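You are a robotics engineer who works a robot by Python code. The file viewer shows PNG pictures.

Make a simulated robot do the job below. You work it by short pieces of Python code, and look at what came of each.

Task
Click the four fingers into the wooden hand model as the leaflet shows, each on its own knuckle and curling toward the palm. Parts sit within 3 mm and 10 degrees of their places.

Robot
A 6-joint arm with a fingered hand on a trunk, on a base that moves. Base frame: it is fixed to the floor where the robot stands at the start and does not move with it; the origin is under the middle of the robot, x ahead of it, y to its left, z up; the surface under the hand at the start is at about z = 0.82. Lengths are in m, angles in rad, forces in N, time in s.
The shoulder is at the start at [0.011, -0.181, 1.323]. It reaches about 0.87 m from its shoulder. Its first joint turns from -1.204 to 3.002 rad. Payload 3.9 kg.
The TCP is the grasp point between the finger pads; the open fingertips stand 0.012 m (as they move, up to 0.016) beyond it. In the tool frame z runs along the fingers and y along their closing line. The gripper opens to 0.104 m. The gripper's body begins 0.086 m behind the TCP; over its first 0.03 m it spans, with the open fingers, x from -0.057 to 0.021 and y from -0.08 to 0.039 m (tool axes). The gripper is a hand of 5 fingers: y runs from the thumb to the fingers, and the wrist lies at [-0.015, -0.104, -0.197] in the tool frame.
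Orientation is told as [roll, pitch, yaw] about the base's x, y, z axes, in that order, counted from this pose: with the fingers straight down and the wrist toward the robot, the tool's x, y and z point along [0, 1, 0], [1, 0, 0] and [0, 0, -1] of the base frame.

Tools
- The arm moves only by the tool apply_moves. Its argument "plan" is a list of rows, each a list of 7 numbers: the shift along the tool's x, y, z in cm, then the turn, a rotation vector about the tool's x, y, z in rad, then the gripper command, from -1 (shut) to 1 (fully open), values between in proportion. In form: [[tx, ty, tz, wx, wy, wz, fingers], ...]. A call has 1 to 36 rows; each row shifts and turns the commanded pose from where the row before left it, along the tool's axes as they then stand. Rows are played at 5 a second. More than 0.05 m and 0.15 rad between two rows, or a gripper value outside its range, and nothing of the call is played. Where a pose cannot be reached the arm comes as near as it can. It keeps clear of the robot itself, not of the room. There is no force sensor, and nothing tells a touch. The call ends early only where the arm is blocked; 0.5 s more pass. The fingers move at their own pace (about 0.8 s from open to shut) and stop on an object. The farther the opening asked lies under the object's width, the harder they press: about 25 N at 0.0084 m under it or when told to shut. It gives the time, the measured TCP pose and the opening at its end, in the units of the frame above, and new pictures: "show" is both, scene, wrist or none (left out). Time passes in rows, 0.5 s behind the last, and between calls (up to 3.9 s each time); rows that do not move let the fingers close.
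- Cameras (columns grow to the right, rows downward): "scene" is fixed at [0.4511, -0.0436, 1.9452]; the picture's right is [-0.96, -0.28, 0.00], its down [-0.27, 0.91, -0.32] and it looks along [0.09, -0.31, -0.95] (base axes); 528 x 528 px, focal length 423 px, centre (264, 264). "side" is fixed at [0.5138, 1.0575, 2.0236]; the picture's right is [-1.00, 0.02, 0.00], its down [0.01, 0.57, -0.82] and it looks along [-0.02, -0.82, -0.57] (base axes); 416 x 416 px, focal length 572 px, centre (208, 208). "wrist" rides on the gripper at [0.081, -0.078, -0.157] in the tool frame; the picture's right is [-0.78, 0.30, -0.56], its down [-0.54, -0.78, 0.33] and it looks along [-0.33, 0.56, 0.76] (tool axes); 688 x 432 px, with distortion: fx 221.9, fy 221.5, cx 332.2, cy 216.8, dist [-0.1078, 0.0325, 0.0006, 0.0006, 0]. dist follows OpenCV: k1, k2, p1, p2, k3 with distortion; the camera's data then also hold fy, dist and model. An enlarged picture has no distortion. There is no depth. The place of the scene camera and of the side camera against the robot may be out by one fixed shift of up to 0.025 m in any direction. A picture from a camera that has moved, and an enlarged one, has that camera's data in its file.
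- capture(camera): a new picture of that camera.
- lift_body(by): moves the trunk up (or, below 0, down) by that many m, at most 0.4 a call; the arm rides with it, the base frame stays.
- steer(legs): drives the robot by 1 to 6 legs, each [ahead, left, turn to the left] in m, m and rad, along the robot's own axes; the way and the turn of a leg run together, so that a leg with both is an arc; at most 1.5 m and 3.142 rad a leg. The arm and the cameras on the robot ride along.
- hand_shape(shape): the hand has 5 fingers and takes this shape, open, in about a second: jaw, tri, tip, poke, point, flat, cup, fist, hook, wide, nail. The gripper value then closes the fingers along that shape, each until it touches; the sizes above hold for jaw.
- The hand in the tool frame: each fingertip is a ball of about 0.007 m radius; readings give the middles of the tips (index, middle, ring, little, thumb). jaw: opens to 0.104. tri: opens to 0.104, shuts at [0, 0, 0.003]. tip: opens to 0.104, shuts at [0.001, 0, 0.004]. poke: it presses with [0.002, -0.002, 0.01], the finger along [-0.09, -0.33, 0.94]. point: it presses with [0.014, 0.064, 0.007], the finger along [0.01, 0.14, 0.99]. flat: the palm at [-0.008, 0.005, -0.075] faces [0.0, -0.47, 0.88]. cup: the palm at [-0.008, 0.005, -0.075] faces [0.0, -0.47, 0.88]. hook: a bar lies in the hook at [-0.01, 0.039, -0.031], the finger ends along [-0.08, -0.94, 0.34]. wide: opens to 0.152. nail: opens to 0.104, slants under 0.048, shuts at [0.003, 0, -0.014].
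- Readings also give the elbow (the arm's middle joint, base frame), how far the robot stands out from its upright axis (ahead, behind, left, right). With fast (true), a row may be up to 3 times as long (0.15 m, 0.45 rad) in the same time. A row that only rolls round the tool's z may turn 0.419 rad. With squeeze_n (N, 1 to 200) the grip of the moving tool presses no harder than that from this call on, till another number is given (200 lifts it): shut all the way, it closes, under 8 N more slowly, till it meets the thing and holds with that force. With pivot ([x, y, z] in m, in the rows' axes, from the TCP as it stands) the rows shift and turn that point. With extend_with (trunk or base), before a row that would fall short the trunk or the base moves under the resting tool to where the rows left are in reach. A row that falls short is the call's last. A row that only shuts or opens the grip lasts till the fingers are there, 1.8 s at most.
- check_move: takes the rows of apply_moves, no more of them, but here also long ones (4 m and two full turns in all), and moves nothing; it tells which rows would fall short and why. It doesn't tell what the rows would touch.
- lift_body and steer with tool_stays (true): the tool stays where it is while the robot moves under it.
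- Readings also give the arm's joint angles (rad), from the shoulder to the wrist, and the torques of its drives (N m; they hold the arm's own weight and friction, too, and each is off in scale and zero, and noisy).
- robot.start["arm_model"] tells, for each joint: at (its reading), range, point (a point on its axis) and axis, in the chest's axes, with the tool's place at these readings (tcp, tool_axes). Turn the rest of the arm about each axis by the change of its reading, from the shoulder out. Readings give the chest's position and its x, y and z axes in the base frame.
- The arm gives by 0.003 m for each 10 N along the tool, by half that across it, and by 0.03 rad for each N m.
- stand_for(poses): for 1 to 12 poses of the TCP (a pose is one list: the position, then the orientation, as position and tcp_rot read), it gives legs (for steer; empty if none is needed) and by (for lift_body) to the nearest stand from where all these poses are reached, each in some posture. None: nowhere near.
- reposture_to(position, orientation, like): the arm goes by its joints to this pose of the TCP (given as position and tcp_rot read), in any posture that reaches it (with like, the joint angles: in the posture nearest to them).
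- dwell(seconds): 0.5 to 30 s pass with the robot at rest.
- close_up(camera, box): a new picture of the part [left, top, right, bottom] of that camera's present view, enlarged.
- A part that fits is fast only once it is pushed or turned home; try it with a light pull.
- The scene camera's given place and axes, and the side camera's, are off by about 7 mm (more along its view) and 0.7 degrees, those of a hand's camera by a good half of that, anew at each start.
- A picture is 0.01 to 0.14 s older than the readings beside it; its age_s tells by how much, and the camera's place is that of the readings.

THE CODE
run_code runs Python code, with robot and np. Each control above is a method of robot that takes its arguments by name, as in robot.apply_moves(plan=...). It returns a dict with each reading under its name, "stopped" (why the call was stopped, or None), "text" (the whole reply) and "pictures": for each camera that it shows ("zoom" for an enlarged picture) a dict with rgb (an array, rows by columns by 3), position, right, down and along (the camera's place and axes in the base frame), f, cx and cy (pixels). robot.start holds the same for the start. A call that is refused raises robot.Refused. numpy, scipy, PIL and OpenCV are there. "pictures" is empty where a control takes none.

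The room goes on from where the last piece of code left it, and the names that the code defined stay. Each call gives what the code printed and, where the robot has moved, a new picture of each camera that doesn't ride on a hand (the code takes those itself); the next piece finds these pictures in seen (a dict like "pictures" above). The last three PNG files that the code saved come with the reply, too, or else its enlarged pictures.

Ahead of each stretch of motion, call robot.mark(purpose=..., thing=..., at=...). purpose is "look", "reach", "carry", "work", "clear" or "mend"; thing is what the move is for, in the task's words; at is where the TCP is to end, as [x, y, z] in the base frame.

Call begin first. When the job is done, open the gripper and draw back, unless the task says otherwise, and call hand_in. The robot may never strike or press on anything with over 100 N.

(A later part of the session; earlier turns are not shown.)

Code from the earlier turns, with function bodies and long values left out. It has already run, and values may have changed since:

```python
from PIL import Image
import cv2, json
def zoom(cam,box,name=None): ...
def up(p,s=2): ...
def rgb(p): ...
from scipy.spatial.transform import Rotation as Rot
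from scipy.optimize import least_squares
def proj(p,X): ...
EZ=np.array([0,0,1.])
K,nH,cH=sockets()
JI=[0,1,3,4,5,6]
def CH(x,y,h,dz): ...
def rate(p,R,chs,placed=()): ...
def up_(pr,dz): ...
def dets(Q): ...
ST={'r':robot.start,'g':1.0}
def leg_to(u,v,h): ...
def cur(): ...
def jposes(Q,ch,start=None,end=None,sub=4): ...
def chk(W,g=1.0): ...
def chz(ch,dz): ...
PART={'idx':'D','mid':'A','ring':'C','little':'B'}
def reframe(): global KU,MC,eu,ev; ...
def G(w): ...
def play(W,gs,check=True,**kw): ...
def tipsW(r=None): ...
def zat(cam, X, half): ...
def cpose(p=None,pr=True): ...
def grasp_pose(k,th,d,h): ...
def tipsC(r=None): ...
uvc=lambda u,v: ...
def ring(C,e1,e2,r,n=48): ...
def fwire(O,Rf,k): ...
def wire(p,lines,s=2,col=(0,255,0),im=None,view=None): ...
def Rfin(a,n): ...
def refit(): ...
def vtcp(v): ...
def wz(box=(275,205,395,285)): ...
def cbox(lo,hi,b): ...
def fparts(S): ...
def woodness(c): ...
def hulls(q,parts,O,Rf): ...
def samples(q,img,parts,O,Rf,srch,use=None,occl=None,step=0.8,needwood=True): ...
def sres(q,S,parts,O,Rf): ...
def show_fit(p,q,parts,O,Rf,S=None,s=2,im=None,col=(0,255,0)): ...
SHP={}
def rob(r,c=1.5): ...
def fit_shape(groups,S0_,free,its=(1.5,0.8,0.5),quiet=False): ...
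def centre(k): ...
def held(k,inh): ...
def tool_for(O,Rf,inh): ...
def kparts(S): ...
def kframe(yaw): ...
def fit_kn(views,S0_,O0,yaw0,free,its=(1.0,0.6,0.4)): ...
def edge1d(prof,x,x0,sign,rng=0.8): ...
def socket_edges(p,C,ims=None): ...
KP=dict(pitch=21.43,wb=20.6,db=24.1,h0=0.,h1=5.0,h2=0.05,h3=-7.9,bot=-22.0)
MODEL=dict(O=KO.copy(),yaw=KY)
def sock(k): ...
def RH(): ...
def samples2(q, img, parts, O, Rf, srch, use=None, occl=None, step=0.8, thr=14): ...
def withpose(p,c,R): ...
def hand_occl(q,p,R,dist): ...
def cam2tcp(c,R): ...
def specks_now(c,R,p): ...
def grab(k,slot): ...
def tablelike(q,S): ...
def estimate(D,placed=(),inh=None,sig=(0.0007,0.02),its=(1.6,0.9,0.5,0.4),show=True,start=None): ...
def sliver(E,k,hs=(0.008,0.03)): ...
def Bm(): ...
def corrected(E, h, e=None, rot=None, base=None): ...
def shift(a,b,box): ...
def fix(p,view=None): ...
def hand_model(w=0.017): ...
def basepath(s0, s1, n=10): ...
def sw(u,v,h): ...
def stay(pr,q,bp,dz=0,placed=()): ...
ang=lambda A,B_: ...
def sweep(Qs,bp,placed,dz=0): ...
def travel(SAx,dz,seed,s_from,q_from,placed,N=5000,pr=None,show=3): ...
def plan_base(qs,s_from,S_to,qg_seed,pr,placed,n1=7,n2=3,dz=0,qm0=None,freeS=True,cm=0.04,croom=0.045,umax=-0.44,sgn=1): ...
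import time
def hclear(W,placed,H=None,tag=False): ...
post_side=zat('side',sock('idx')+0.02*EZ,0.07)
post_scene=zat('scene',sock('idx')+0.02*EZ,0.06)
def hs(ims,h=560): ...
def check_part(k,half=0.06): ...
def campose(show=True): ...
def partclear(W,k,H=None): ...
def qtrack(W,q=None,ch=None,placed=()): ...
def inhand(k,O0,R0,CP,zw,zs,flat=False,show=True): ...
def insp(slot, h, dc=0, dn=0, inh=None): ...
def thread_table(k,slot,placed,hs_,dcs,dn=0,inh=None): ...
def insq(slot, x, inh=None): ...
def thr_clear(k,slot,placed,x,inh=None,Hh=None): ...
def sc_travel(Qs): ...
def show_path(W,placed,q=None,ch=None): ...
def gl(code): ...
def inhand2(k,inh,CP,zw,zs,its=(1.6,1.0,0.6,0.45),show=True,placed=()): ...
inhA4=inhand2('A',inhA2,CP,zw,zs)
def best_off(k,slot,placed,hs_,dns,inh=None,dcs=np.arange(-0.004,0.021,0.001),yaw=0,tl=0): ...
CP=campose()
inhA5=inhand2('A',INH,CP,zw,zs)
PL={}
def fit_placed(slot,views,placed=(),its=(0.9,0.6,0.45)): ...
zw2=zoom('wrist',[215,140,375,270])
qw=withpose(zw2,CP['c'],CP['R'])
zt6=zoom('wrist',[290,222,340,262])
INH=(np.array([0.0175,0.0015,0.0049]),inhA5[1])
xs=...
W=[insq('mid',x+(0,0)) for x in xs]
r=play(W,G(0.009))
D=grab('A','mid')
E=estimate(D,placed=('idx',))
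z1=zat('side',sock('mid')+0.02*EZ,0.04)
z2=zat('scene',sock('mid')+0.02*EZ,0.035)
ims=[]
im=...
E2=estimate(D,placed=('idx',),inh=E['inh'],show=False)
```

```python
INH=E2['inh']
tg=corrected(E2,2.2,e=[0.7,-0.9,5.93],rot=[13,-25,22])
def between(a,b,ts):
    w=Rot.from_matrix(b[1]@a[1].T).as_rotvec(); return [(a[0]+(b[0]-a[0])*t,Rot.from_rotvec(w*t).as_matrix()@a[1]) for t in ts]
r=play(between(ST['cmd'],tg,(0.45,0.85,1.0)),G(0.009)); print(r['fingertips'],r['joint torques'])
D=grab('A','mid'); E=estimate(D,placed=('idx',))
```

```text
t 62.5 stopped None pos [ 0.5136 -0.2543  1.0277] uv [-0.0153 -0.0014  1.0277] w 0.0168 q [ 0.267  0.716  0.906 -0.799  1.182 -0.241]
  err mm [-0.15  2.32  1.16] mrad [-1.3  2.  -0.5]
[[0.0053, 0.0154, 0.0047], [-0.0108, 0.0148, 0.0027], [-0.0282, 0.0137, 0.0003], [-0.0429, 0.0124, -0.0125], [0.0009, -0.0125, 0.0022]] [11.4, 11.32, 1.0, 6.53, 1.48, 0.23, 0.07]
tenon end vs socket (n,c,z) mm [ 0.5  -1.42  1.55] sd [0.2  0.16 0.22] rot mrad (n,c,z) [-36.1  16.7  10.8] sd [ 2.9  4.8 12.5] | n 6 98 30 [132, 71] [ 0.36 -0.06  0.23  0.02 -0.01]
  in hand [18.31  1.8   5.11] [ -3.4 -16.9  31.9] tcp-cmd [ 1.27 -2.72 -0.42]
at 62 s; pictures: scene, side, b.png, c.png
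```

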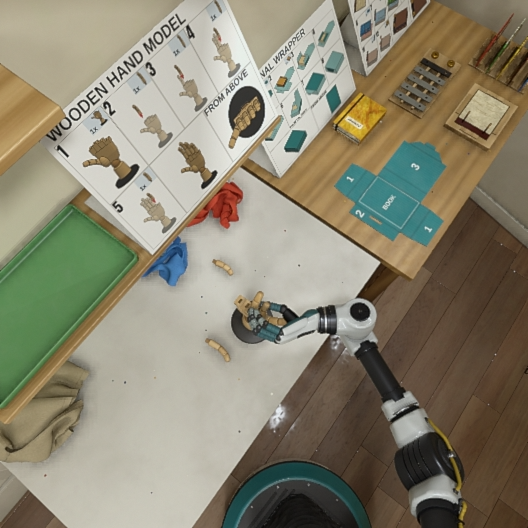

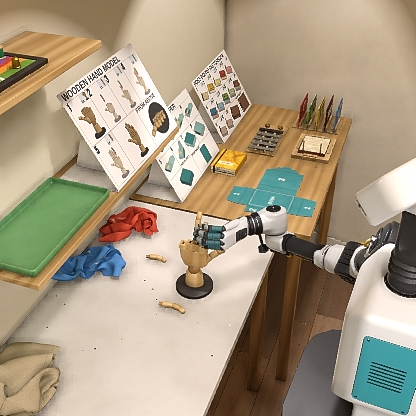

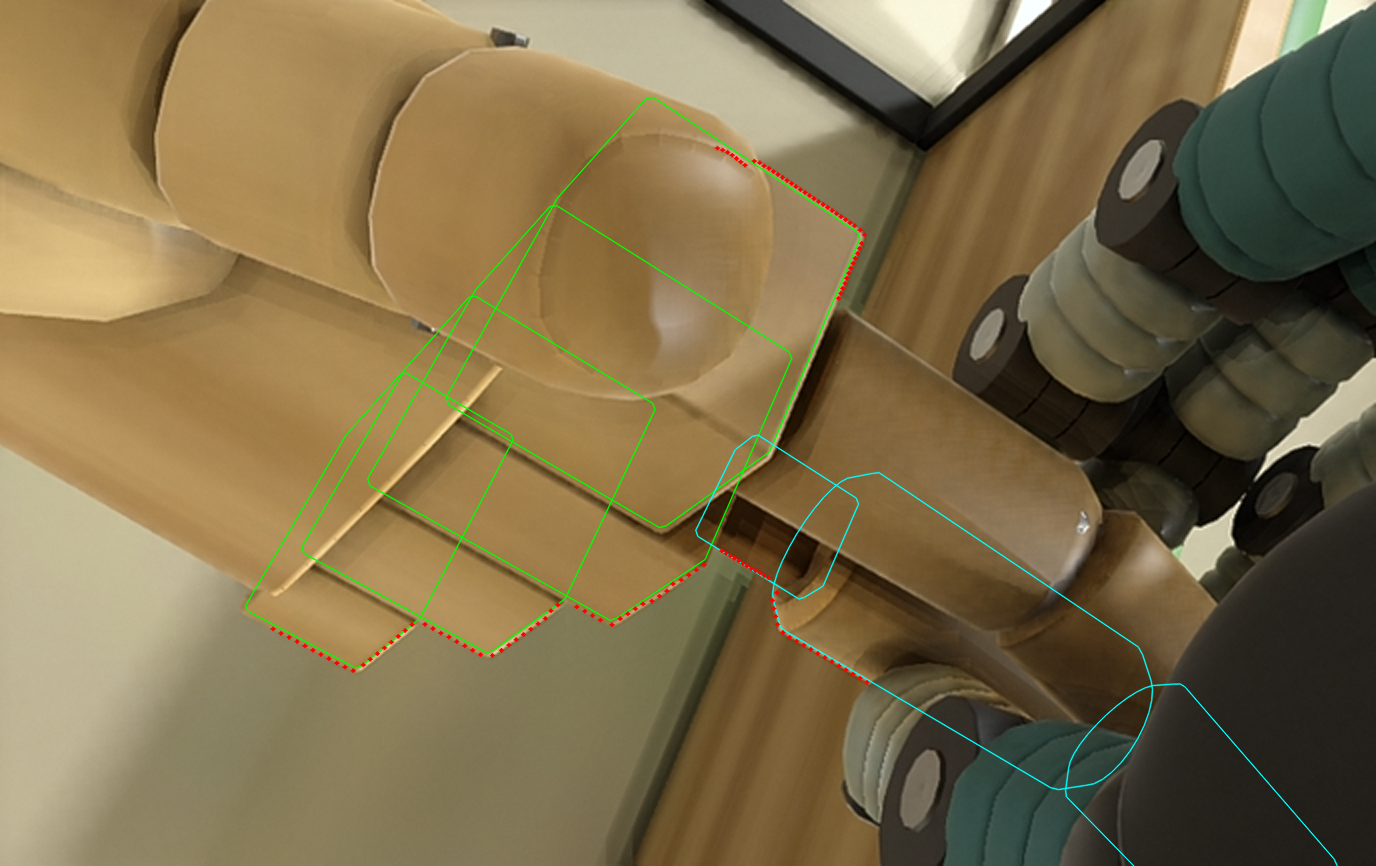

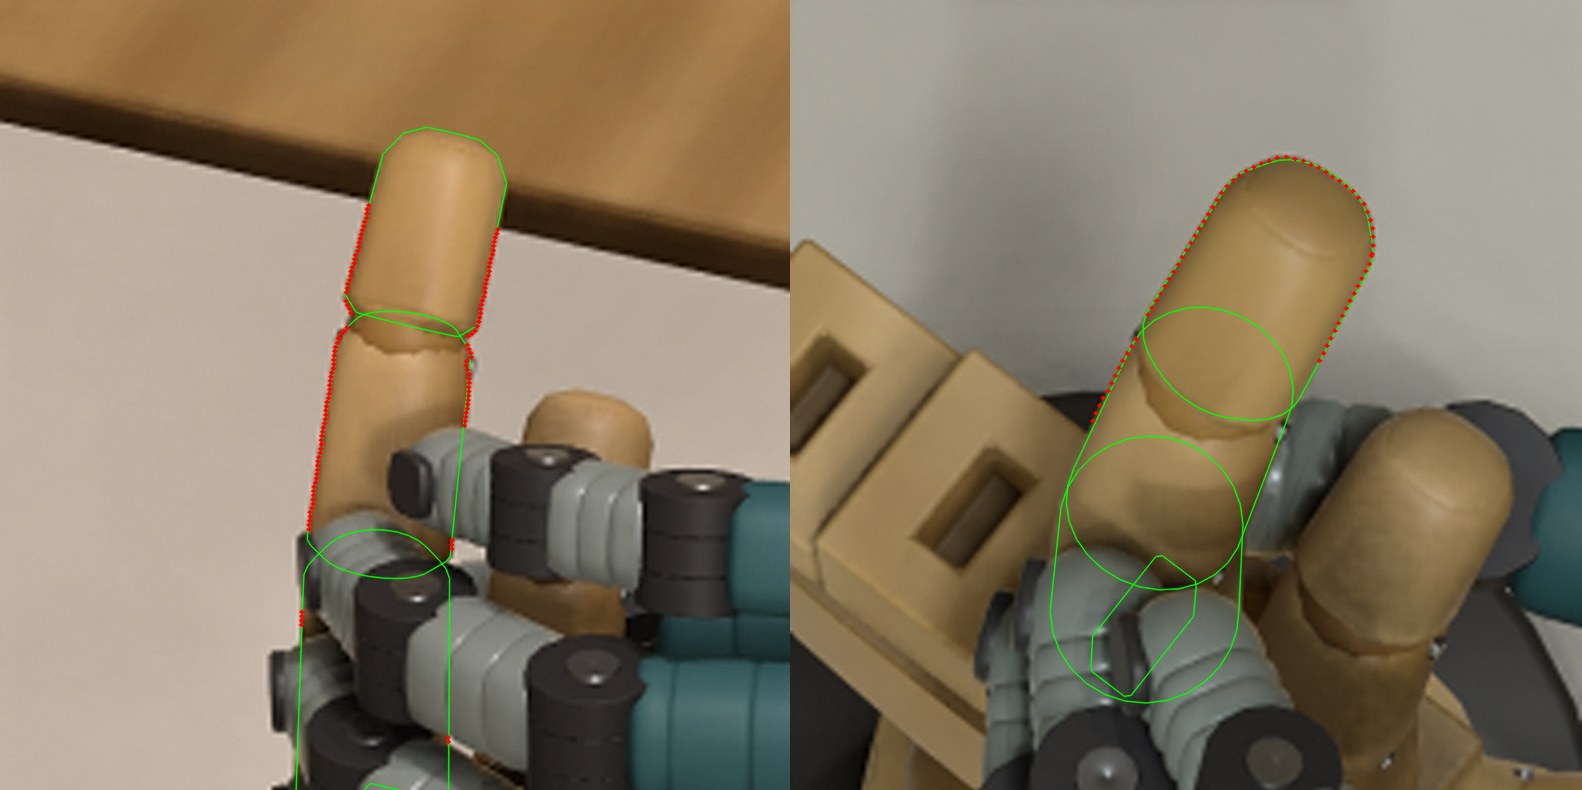

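```python
D2=grab('A','mid'); E2=estimate(D2,placed=('idx',),inh=E['inh'],show=False)
INH=E2['inh']; e_=(E['e']+E2['e'])/2
tg=corrected(E2,1.1,e=[e_[0]*0.7,e_[1]*0.85,e_[2]],rot=[-15,8,0])
r=play(between(ST['cmd'],tg,(0.6,1.0)),G(0.009)); print(r['fingertips'],r['joint torques'])
D=grab('A','mid'); E=estimate(D,placed=('idx',))
```

```text
tenon end vs socket (n,c,z) mm [ 0.48 -1.47  1.53] sd [0.23 0.17 0.22] rot mrad (n,c,z) [-37.2  17.3  13.6] sd [ 3.   5.2 12.9] | n 6 98 30 [132, 72] [ 0.37 -0.04  0.24  0.03 -0.01]
  in hand [18.33  1.84  5.14] [-2.9 -0.7  0.9] tcp-cmd [ 1.29 -2.72 -0.42]
t 63.2 stopped None pos [ 0.5147 -0.2545  1.0261] uv [-0.0143 -0.0012  1.0261] w 0.0168 q [ 0.271  0.719  0.909 -0.819  1.176 -0.234]
  err mm [ 0.71  3.07 -0.07] mrad [-0.3 -0.2  2.4]
[[0.0053, 0.0154, 0.0047], [-0.0108, 0.0148, 0.0027], [-0.0267, 0.0129, 0.0006], [-0.0429, 0.0124, -0.0125], [0.0009, -0.0125, 0.0022]] [12.08, 11.63, 0.38, 7.0, 1.31, 0.24, 0.22]
tenon end vs socket (n,c,z) mm [ 0.13 -0.42  0.65] sd [0.3  0.19 0.26] rot mrad (n,c,z) [-18.8   8.5  22.3] sd [ 3.2  6.2 14.5] | n 6 103 29 [139, 69] [ 0.35 -0.04  0.25  0.03 -0.  ]
  in hand [18.68  1.8   5.06] [-8.2 -0.1 -2.3] tcp-cmd [ 1.16 -3.02 -0.52]
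at 63 s; pictures: scene, side, b.png, c.png
```

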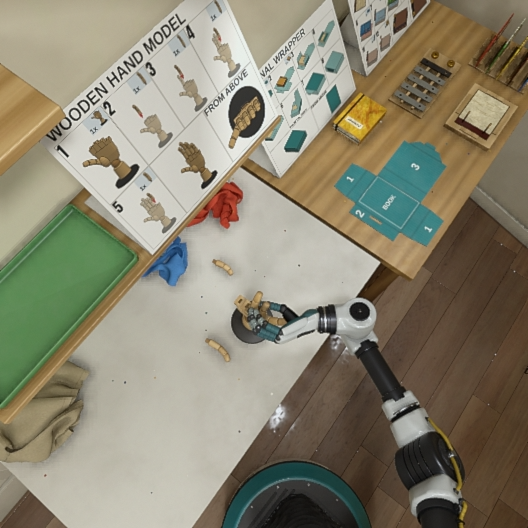

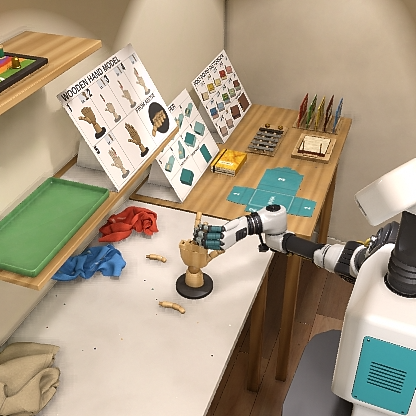

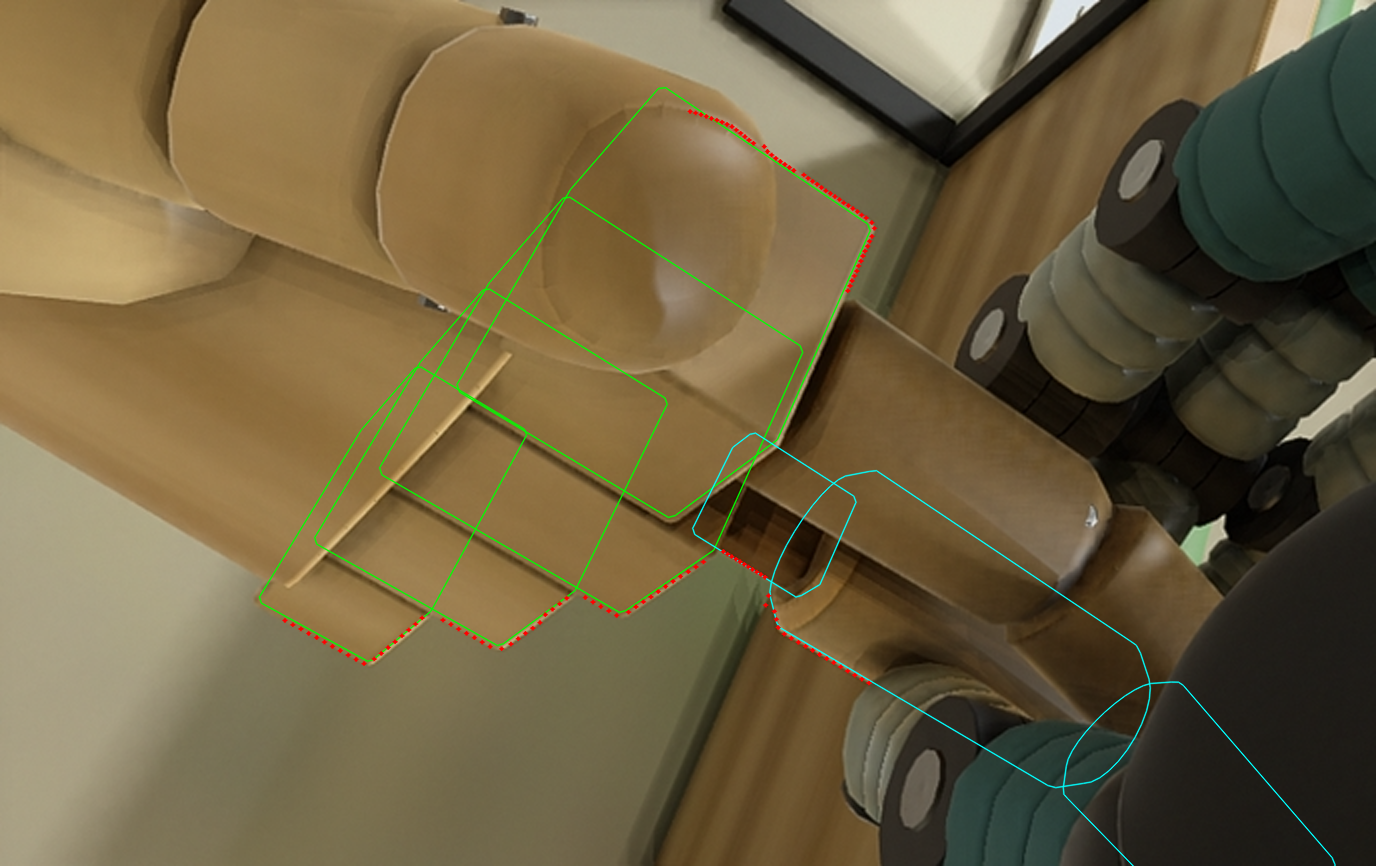

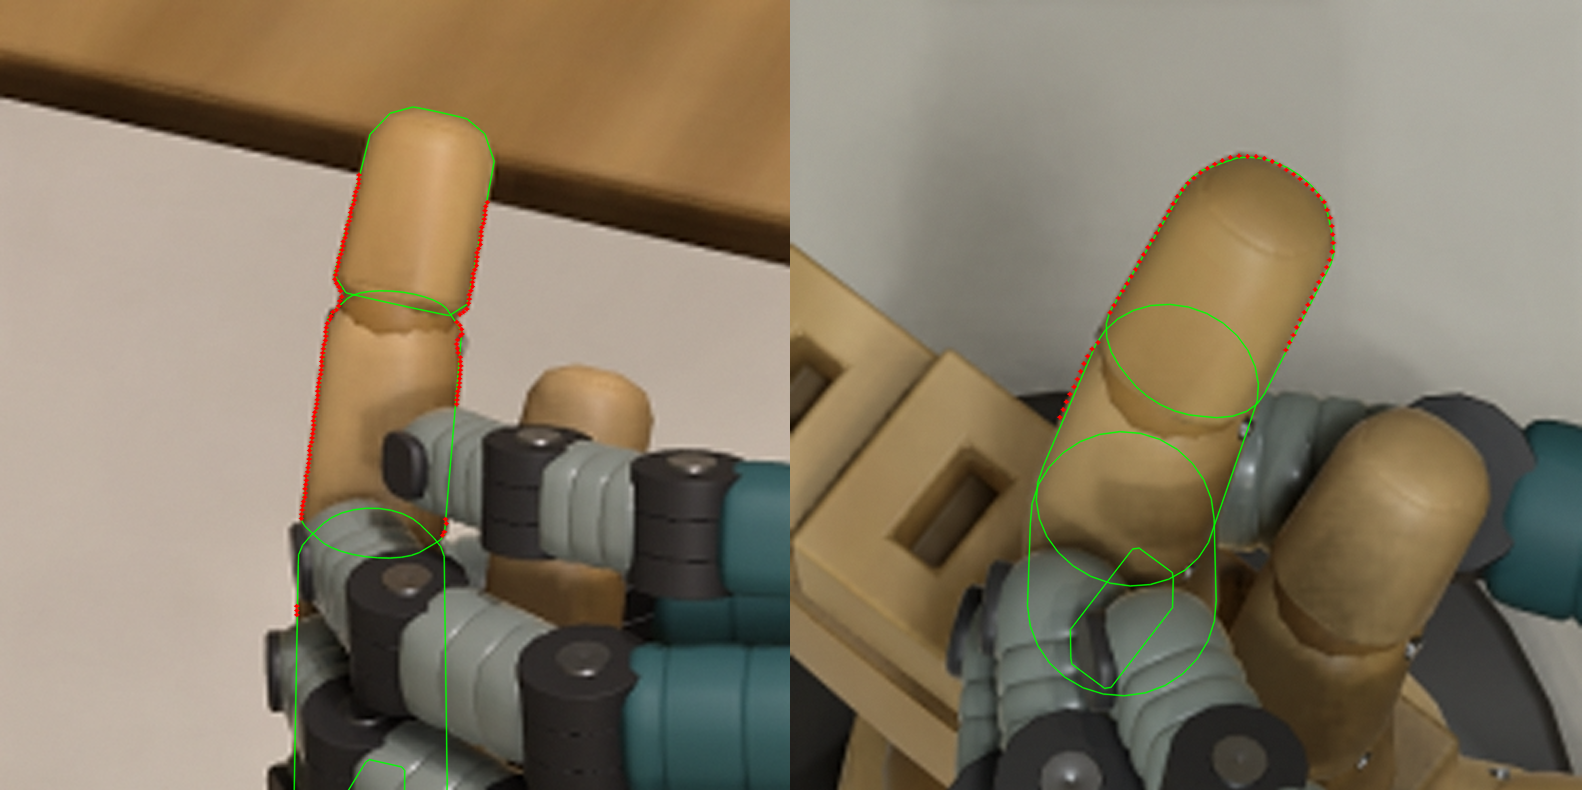

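```python
INH=E['inh']
robot.mark(purpose='work',thing='middle finger',at=[float(x) for x in insp('mid',-0.0107)[0]])
a1=corrected(E,0.3,e=[0.1,-0.4,E['e'][2]],rot=[-4,2,0]); a2=corrected(E,-3.0,e=[0.1,-0.45,E['e'][2]],rot=[-6,3,0])
r=play([a1]+between(a1,a2,(0.4,0.8,1.0)),G(0.009)); print(r['fingertips'],r['joint torques'])
D=grab('A','mid'); E=estimate(D,placed=('idx',))
```

```text
t 64.4 stopped None pos [ 0.5144 -0.2557  1.023 ] uv [-0.0141 -0.0024  1.023 ] w 0.0166 q [ 0.276  0.717  0.894 -0.829  1.182 -0.244]
  err mm [0.33 2.2  0.45] mrad [-3.4  0.6  1.3]
[[0.0053, 0.0154, 0.0047], [-0.0108, 0.0148, 0.0027], [-0.0267, 0.0129, 0.0006], [-0.0429, 0.0124, -0.0125], [0.0009, -0.0125, 0.0022]] [11.81, 11.36, 0.58, 6.41, 1.33, 0.17, 0.12]
tenon end vs socket (n,c,z) mm [-0.26  0.2  -2.57] sd [0.28 0.2  0.26] rot mrad (n,c,z) [-25.5   0.5  23.8] sd [ 3.4  5.7 13.2] | n 6 85 22 [145, 70] [ 0.35 -0.05  0.22  0.04  0.01]
  in hand [18.46  2.38  5.18] [-2.6  4.9 17.1] tcp-cmd [ 0.92 -2.2  -0.27]
at 64 s; pictures: scene, side, b.png, c.png
```

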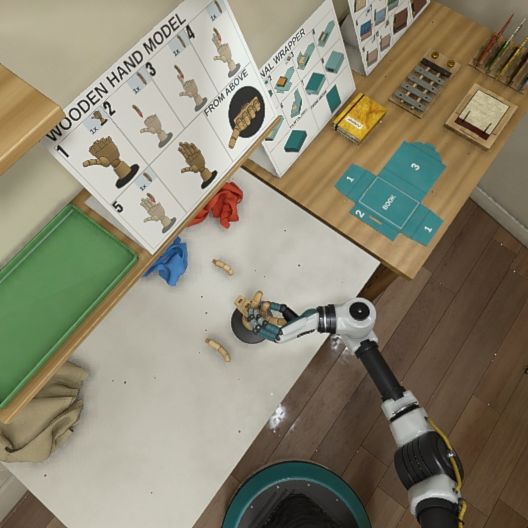

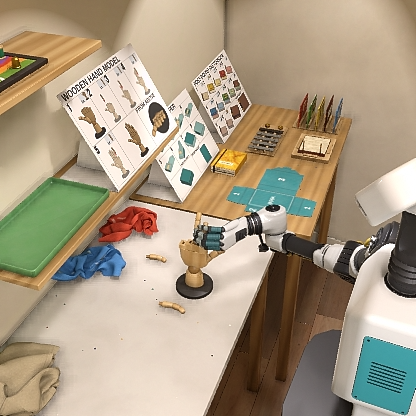

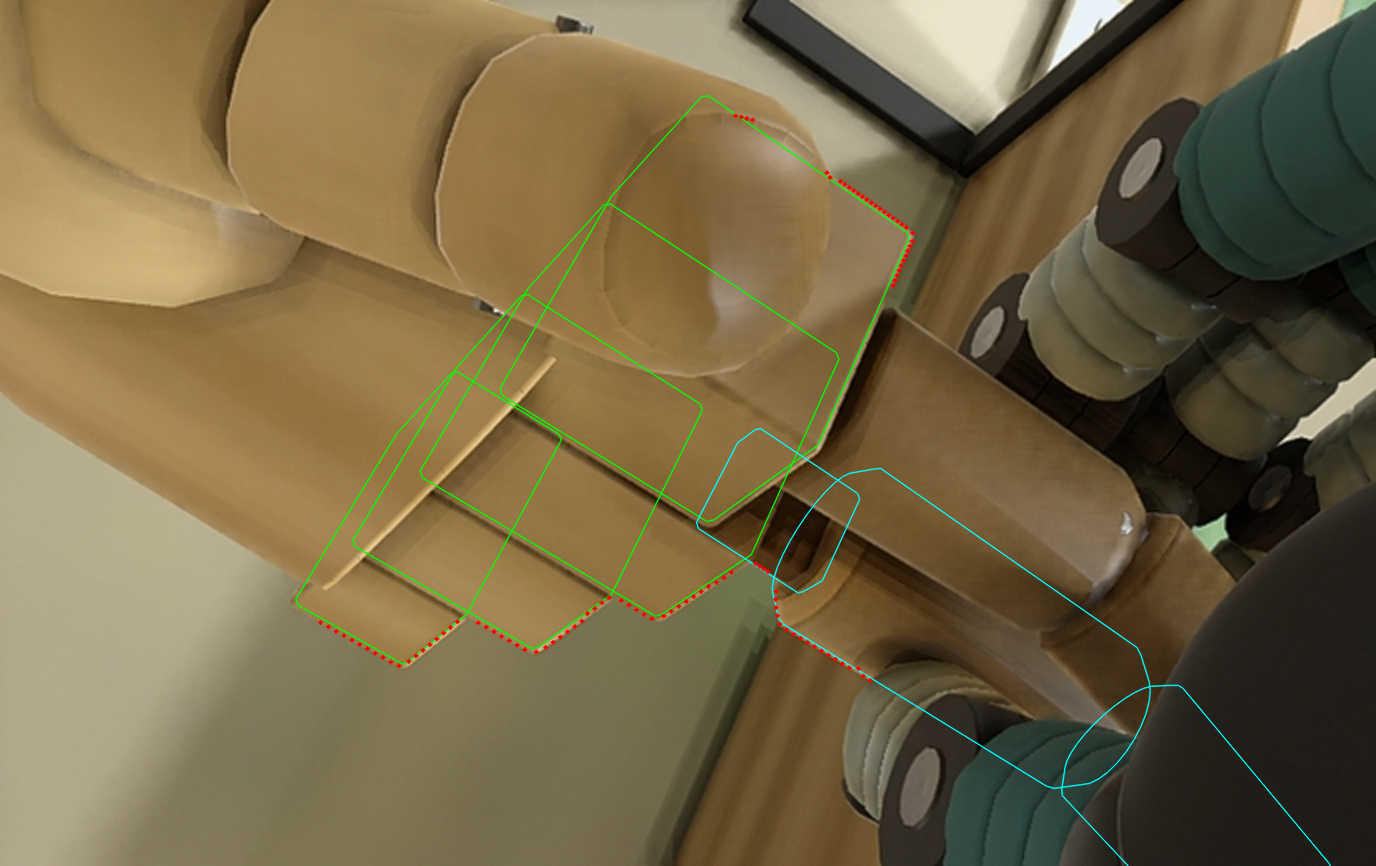

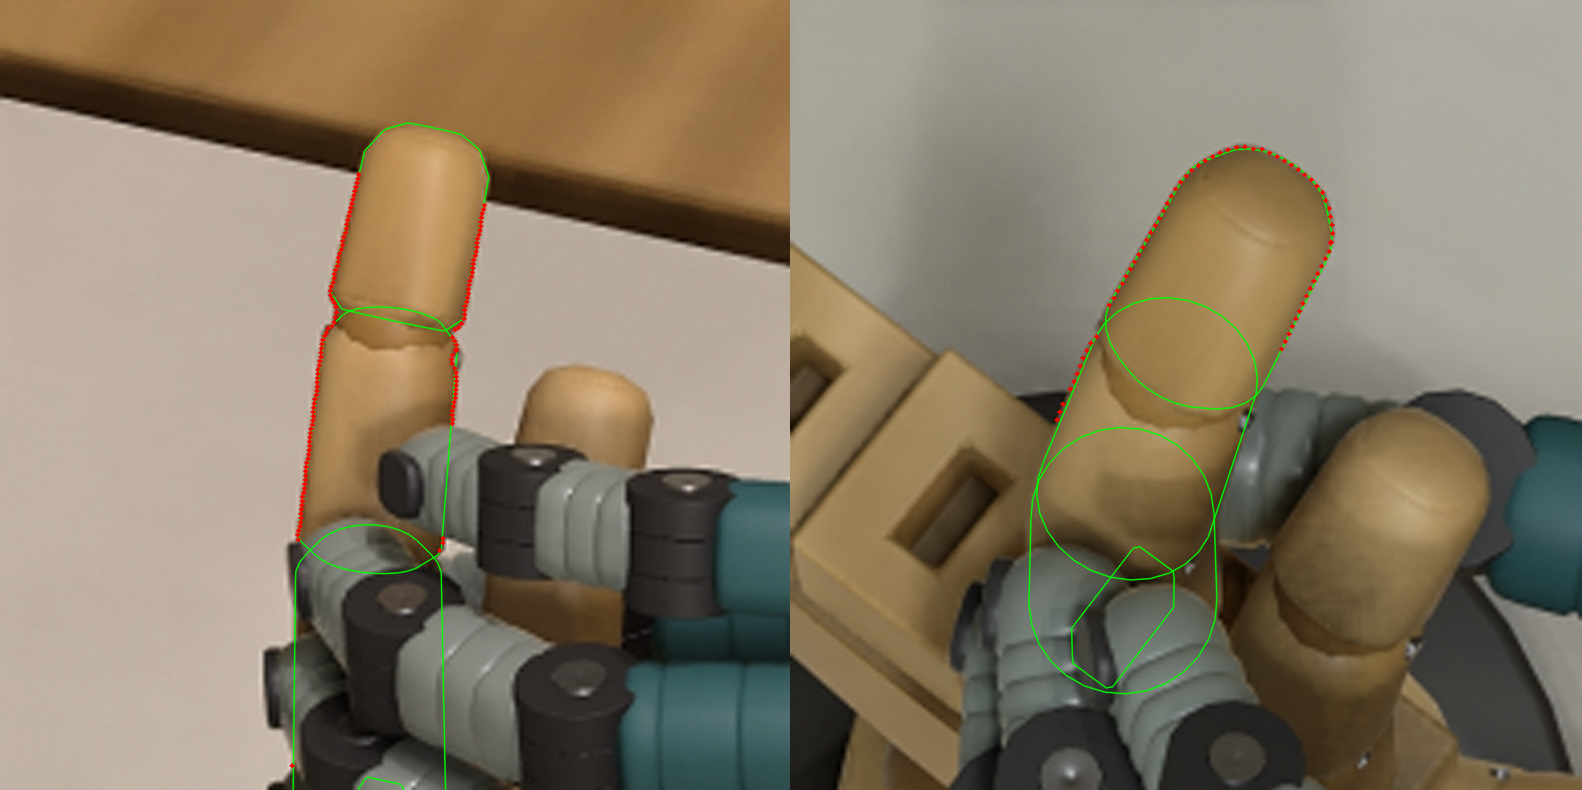

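```python
INH=E['inh']; side0=zat('side',sock('mid')+0.03*EZ,0.07)
a2=corrected(E,-10.7-3.5,e=[-0.15,0.6,E['e'][2]],rot=[-12,0,8])
r=play(between(ST['cmd'],a2,(0.2,0.42,0.62,0.8,0.93,1.0)),G(0.009)); print(r['fingertips'],r['joint torques'])
D=grab('A','mid'); E=estimate(D,placed=('idx',),sig=(0.0015,0.02),its=(2.2,1.4,0.8,0.5,0.4))
```

```text
t 66.0 stopped None pos [ 0.5141 -0.2541  1.0141] uv [-0.015  -0.001   1.0141] w 0.0162 q [ 0.272  0.703  0.883 -0.833  1.173 -0.269]
  err mm [-0.18  2.82  3.16] mrad [-2.3  0.7  1.3]
[[0.0065, 0.0144, 0.0031], [-0.0108, 0.0148, 0.0027], [-0.0278, 0.0138, -0.0009], [-0.0429, 0.0124, -0.0125], [0.0003, -0.012, 0.002]] [9.32, 10.49, 0.57, 5.54, 0.34, 0.18, 0.36]
tenon end vs socket (n,c,z) mm [  0.16  -0.09 -11.1 ] sd [0.43 0.26 0.19] rot mrad (n,c,z) [-6.8 -7.5 23.7] sd [ 4.1  7.7 15.5] | n 6 85 10 [191, 64] [ 0.3  -0.    0.21  0.05 -0.02]
  in hand [17.77  1.63  5.31] [-8.8  9.9 -8.2] tcp-cmd [ 1.35 -2.64  2.09]
at 66 s; pictures: scene, side, b.png, c.png
```

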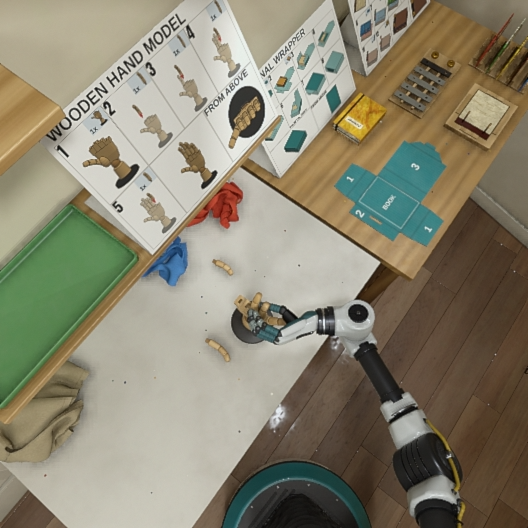

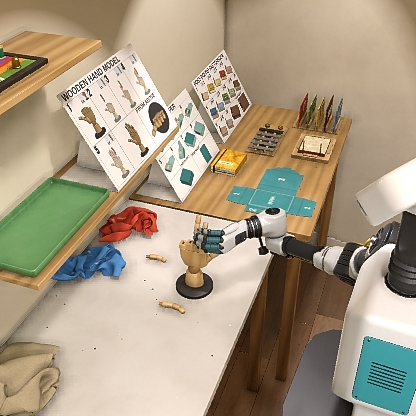

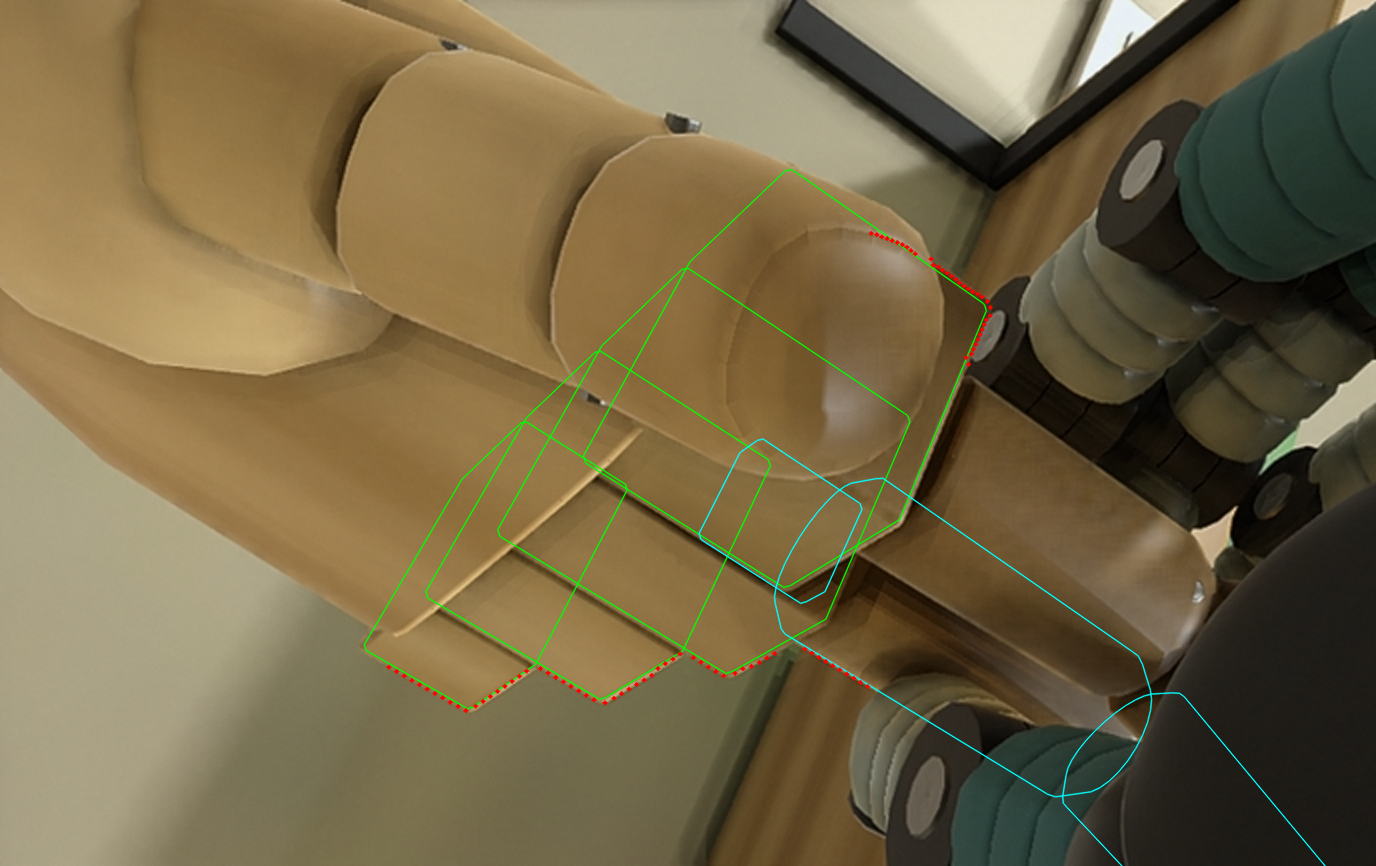

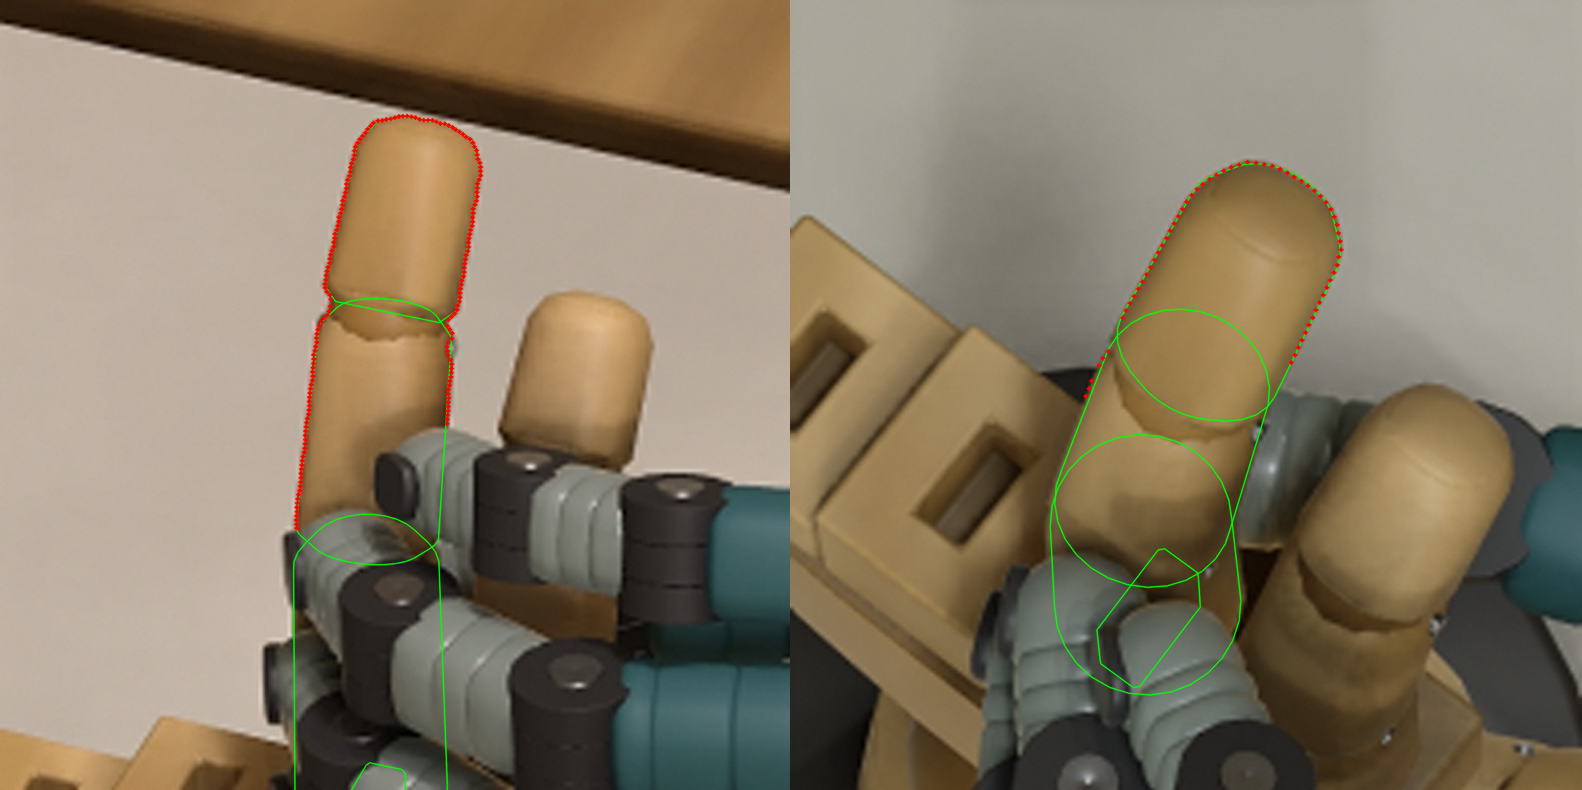

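```python
X=sock('mid')+0.06*EZ+0.01*cH; sa=zat('side',X,0.035); sca=zat('scene',X,0.03); ka=zat('side',sock('little')-0.02*EZ,0.035)
r=play(between(ST['cmd'],up_(ST['cmd'],0.0052),(0.5,0.85,1.0)),G(0.009)); print(r['fingertips'],r['joint torques'])
sb=zat('side',X,0.035); scb=zat('scene',X,0.03); kb=zat('side',sock('little')-0.02*EZ,0.035); CP=campose()
q=fix(sa); kk=q['f']/((X-q['position'])@q['along'])*1e-3; u=proj(q,sock('mid')+RH()@centre('A')[3])[0].astype(int); print(u,kk)
print('finger shift mm',shift(sa,sb,(u[0]-55,max(0,u[1]-60),u[0]+55,u[1]+70))/kk,'model',shift(ka,kb,(60,200,330,400))/kk)
Image.fromarray(hs([rgb(sa),rgb(sb),rgb(kb)])).save('a.png')
```

```text
t 66.8 stopped None pos [ 0.5144 -0.2549  1.0152] uv [-0.0144 -0.0016  1.0152] w 0.0162 q [ 0.264  0.71   0.901 -0.833  1.164 -0.258]
  err mm [ 0.12  2.02 -0.94] mrad [-0.6  5.5  2. ]
[[0.0075, 0.0153, 0.0032], [-0.0108, 0.0148, 0.0027], [-0.0277, 0.0124, -0.0002], [-0.0429, 0.0124, -0.0125], [0.0017, -0.0122, 0.0017]] [12.24, 12.02, 0.77, 7.9, 1.9, 0.49, 0.04]
specks 6 rms 0.64 dcam [-0.52 -1.53 -1.53] [ 1.5 -0.7  1.1] tcp-cmd mm [-0.17  2.77 -1.55] mrad [-1.4  4.1  1. ] raw tcp-cmd [ 0.43  4.21 -0.18]
[225  95] 5.611670667040397
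finger shift mm [0.0701 0.0151] model [0.0051 0.0002]
at 67 s; pictures: scene, side, a.png
```

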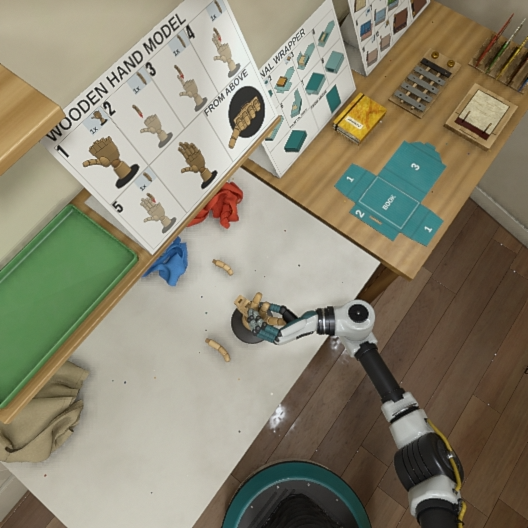

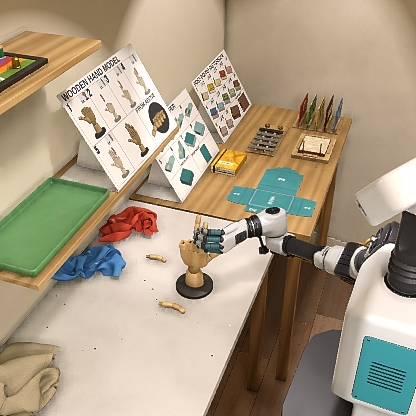

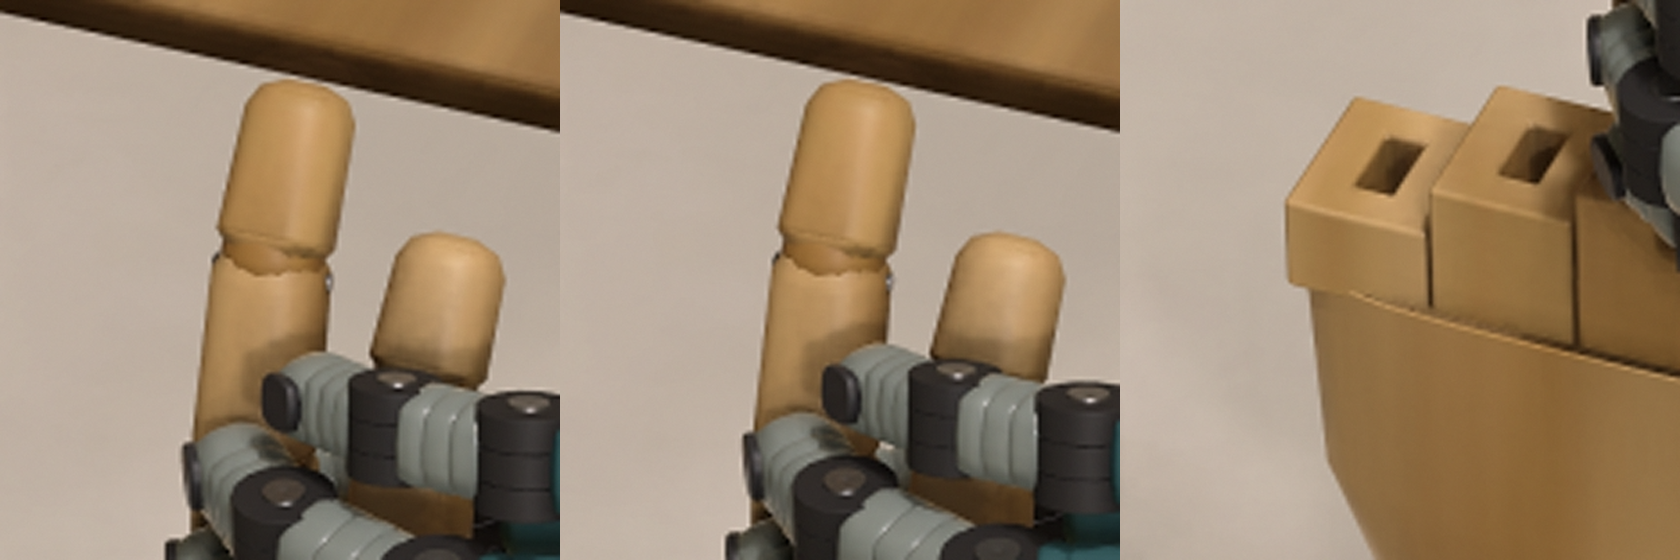

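```python
placed=('idx','mid'); HM=hand_model(0.034)
qn,ch=cur()
for th in (2,5):
    gC=grasp_pose('C',th,0.018,0.012); o=rate(gC[0],gC[1],[ch],placed)[0]
    for s in o: print(th,s['q'][JI].round(2),'det',np.sign(dets(s['q'][None])[0][0]),round(s['mg'],2),round(s['sv'],3),np.round(s['cl'],3))
gC=grasp_pose('C',4,0.018,0.012)
st=[(u,v,h,dz) for u in (-0.46,-0.55,-0.64) for v in (0.1,0.25,0.45,0.6,0.75) for h in (-1.2,-0.8,-0.42,0,0.4) for dz in (0,-0.15,-0.3)]
t0=time.time(); O_=rate(gC[0],gC[1],[CH(*sw(*s[:3]),s[3]) for s in st],placed); rows=[]
for s,o in zip(st,O_):
    for x in o: rows.append([*s,np.sign(dets(x['q'][None])[0][0]),x['sc'],x['mg'],x['sv'],*x['cl'],*x['q'][JI]])
rows=np.array(rows); p_=rows[rows[:,4]>0]; print(time.time()-t0); print(p_[np.argsort(-p_[:,5])][:15].round(2))
```

```text
2 [ 0.81 -0.02  0.44 -0.71 -1.18  1.65] det -1.0 0.38 0.042 [0.053 0.081 0.101]
2 [ 0.77  0.14  0.76  2.62  1.33 -1.77] det 1.0 0.24 0.056 [0.064 0.067 0.101]
5 [ 0.75 -0.02  0.56 -0.7  -1.18  1.65] det -1.0 0.38 0.055 [0.041 0.079 0.099]
5 [ 0.71  0.15  0.86  2.65  1.32 -1.76] det 1.0 0.21 0.068 [0.054 0.076 0.099]
2.6672918796539307
[[-0.55  0.45  0.4   0.    1.    0.46  0.51  0.06  0.18  0.04  0.1  -0.52  1.29  1.28 -2.35  1.23 -0.94]
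 [-0.46  0.75  0.    0.    1.    0.39  0.4   0.05  0.17  0.08  0.1  -0.02  1.13  0.63 -2.46  0.83 -1.86]
 [-0.64  0.25  0.4  -0.3   1.    0.35  0.35  0.07  0.15  0.08  0.1  -0.56  2.22  1.73  1.64 -1.4   2.6 ]
 [-0.55  0.45  0.   -0.3   1.    0.33  0.33  0.08  0.15  0.08  0.1  -0.52  2.24  1.88  1.45 -1.26  2.45]
 [-0.55  0.6   0.4   0.    1.    0.32  0.33  0.04  0.18  0.06  0.1  -0.82  1.36  0.89 -1.99  0.78 -1.22]
 [-0.55  0.1   0.    0.    1.    0.3   0.31  0.07  0.02  0.06  0.09  0.68 -0.05  0.92  2.46  1.7  -1.34]
 [-0.64  0.45 -0.42 -0.3   1.    0.27  0.27  0.04  0.1   0.08  0.1   1.32  0.15  0.65  2.59  1.66 -2.01]
 [-0.55  0.6   0.   -0.3   1.    0.26  0.26  0.04  0.18  0.07  0.1   0.39  1.38  1.3  -2.51  1.74 -1.76]
 [-0.64  0.6   0.   -0.3   1.    0.26  0.26  0.05  0.15  0.08  0.1  -0.89  2.27  1.13  1.76 -0.98  1.87]
 [-0.55  0.6   0.   -0.15  1.    0.26  0.26  0.06  0.17  0.08  0.1  -0.9   1.95  1.53  1.16 -0.95  2.37]
 [-0.55  0.6   0.   -0.15  1.    0.24  0.24  0.07  0.17  0.07  0.1   0.19  1.2   1.21 -2.62  1.49 -1.64]
 [-0.55  0.6   0.   -0.3   1.    0.24  0.5   0.03  0.18  0.08  0.1  -0.22  1.7   1.63  1.05 -1.51  1.99]
 [-0.64  0.1   0.   -0.15  1.    0.23  0.23  0.03  0.07  0.06  0.09  1.1   0.01  0.63  2.49  1.78 -1.44]
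 [-0.46  0.6   0.    0.    1.    0.22  0.22  0.08  0.17  0.06  0.1  -0.21  1.12  1.27 -2.64  1.22 -1.36]
 [-0.55  0.75  0.   -0.3   1.    0.22  0.75  0.03  0.18  0.08  0.1  -0.4   1.75  1.12  1.23 -1.16  1.62]]
at 67 s; pictures: none, as the robot has not moved
```

```python
INHn=(np.array([0.018,0.0015,0.0049]),inhA5[1])
def pairs_(gp,ip,st,placed):
    chs=[CH(*sw(*s[:3]),s[3]) for s in st]; A_=rate(gp[0],gp[1],chs,placed); B_=rate(ip[0],ip[1],chs,placed); rows=[]
    for s,a,b in zip(st,A_,B_):
        for x in a:
            for y in b:
                da,db=np.sign(dets(np.array([x['q'],y['q']]))[0])
                rows.append([*s,da,db,x['sc'],y['sc'],np.linalg.norm(x['q']-y['q']),*x['q'][JI],*y['q'][JI]])
    return np.array(rows)
ipC=insq('ring',(0.02,0,0,0,0),INHn)
st=[(u,v,h,dz) for u in (-0.46,-0.52,-0.58) for v in (0.3,0.38,0.45,0.52,0.6) for h in (-0.44,-0.2,0,0.2,0.4,0.6) for dz in (0,-0.1,-0.2)]
rows=pairs_(gC,ipC,st,placed); m=rows[(rows[:,4]==rows[:,5])&(rows[:,6]>0.25)&(rows[:,7]>0.25)]; print(m[np.argsort(m[:,8])][:25].round(2))
```

```text
[[-0.58  0.3  -0.2   0.    1.    1.    0.27  0.64  3.72  0.68  0.12  0.91  2.59  1.51 -1.58 -0.1   0.81  1.42 -0.57  0.65 -0.24]
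 [-0.52  0.45 -0.44 -0.2  -1.   -1.    0.26  0.37  4.16  0.73 -0.03  1.27 -0.66 -1.75  1.21 -0.54  1.81  1.59  0.68  0.86 -0.68]
 [-0.58  0.38 -0.44 -0.1   1.    1.    0.32  0.75  4.25  0.82  0.02  0.99  2.54  1.58 -1.84  0.42  0.7   1.17 -1.07  1.04  0.17]
 [-0.46  0.6  -0.44 -0.2  -1.   -1.    0.26  0.3   4.29  0.61  0.35  1.43 -0.29 -1.75  1.13 -0.84  1.84  0.99  0.73  1.43 -0.53]
 [-0.52  0.52 -0.44 -0.2  -1.   -1.    0.31  0.4   4.33  0.76  0.12  1.22 -0.52 -1.7   1.18 -0.75  1.93  1.29  0.8   1.15 -0.65]
 [-0.58  0.3  -0.44 -0.1   1.    1.    0.27  0.83  4.39  0.84 -0.13  0.96  2.42  1.62 -1.77  0.35  0.6   1.39 -1.24  0.91  0.32]
 [-0.58  0.52 -0.44 -0.2  -1.   -1.    0.48  0.37  4.78  0.97  0.09  0.8  -0.55 -1.53  1.28  0.82  0.95  1.05  2.03 -1.31 -2.63]
 [-0.58  0.45 -0.44 -0.2  -1.   -1.    0.37  0.31  4.82  0.93 -0.03  0.89 -0.64 -1.61  1.32 -0.84  2.16  1.42  1.13  1.08 -0.82]
 [-0.58  0.45 -0.44 -0.2  -1.   -1.    0.37  0.52  4.85  0.93 -0.03  0.89 -0.64 -1.61  1.32  0.6   0.98  1.42  2.06 -1.05 -2.48]
 [-0.52  0.52 -0.44 -0.2  -1.   -1.    0.31  0.31  5.02  0.76  0.12  1.22 -0.52 -1.7   1.18  0.47  1.22  1.28  2.41 -1.13 -2.7 ]
 [-0.58  0.38 -0.44 -0.1  -1.   -1.    0.25  0.43  5.19  0.86 -0.15  0.68 -0.74 -1.44  1.56  0.37  0.86  1.58  2.   -0.87 -2.57]
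 [-0.58  0.45 -0.44 -0.1  -1.   -1.    0.37  0.27  5.2   0.87 -0.03  0.66 -0.66 -1.38  1.49  0.49  0.9   1.29  2.12 -1.05 -2.73]
 [-0.52  0.45 -0.44 -0.2  -1.   -1.    0.26  0.3   5.35  0.73 -0.03  1.27 -0.66 -1.75  1.21  0.27  1.33  1.57  2.56 -0.83 -2.7 ]]
at 67 s; pictures: none, as the robot has not moved
```

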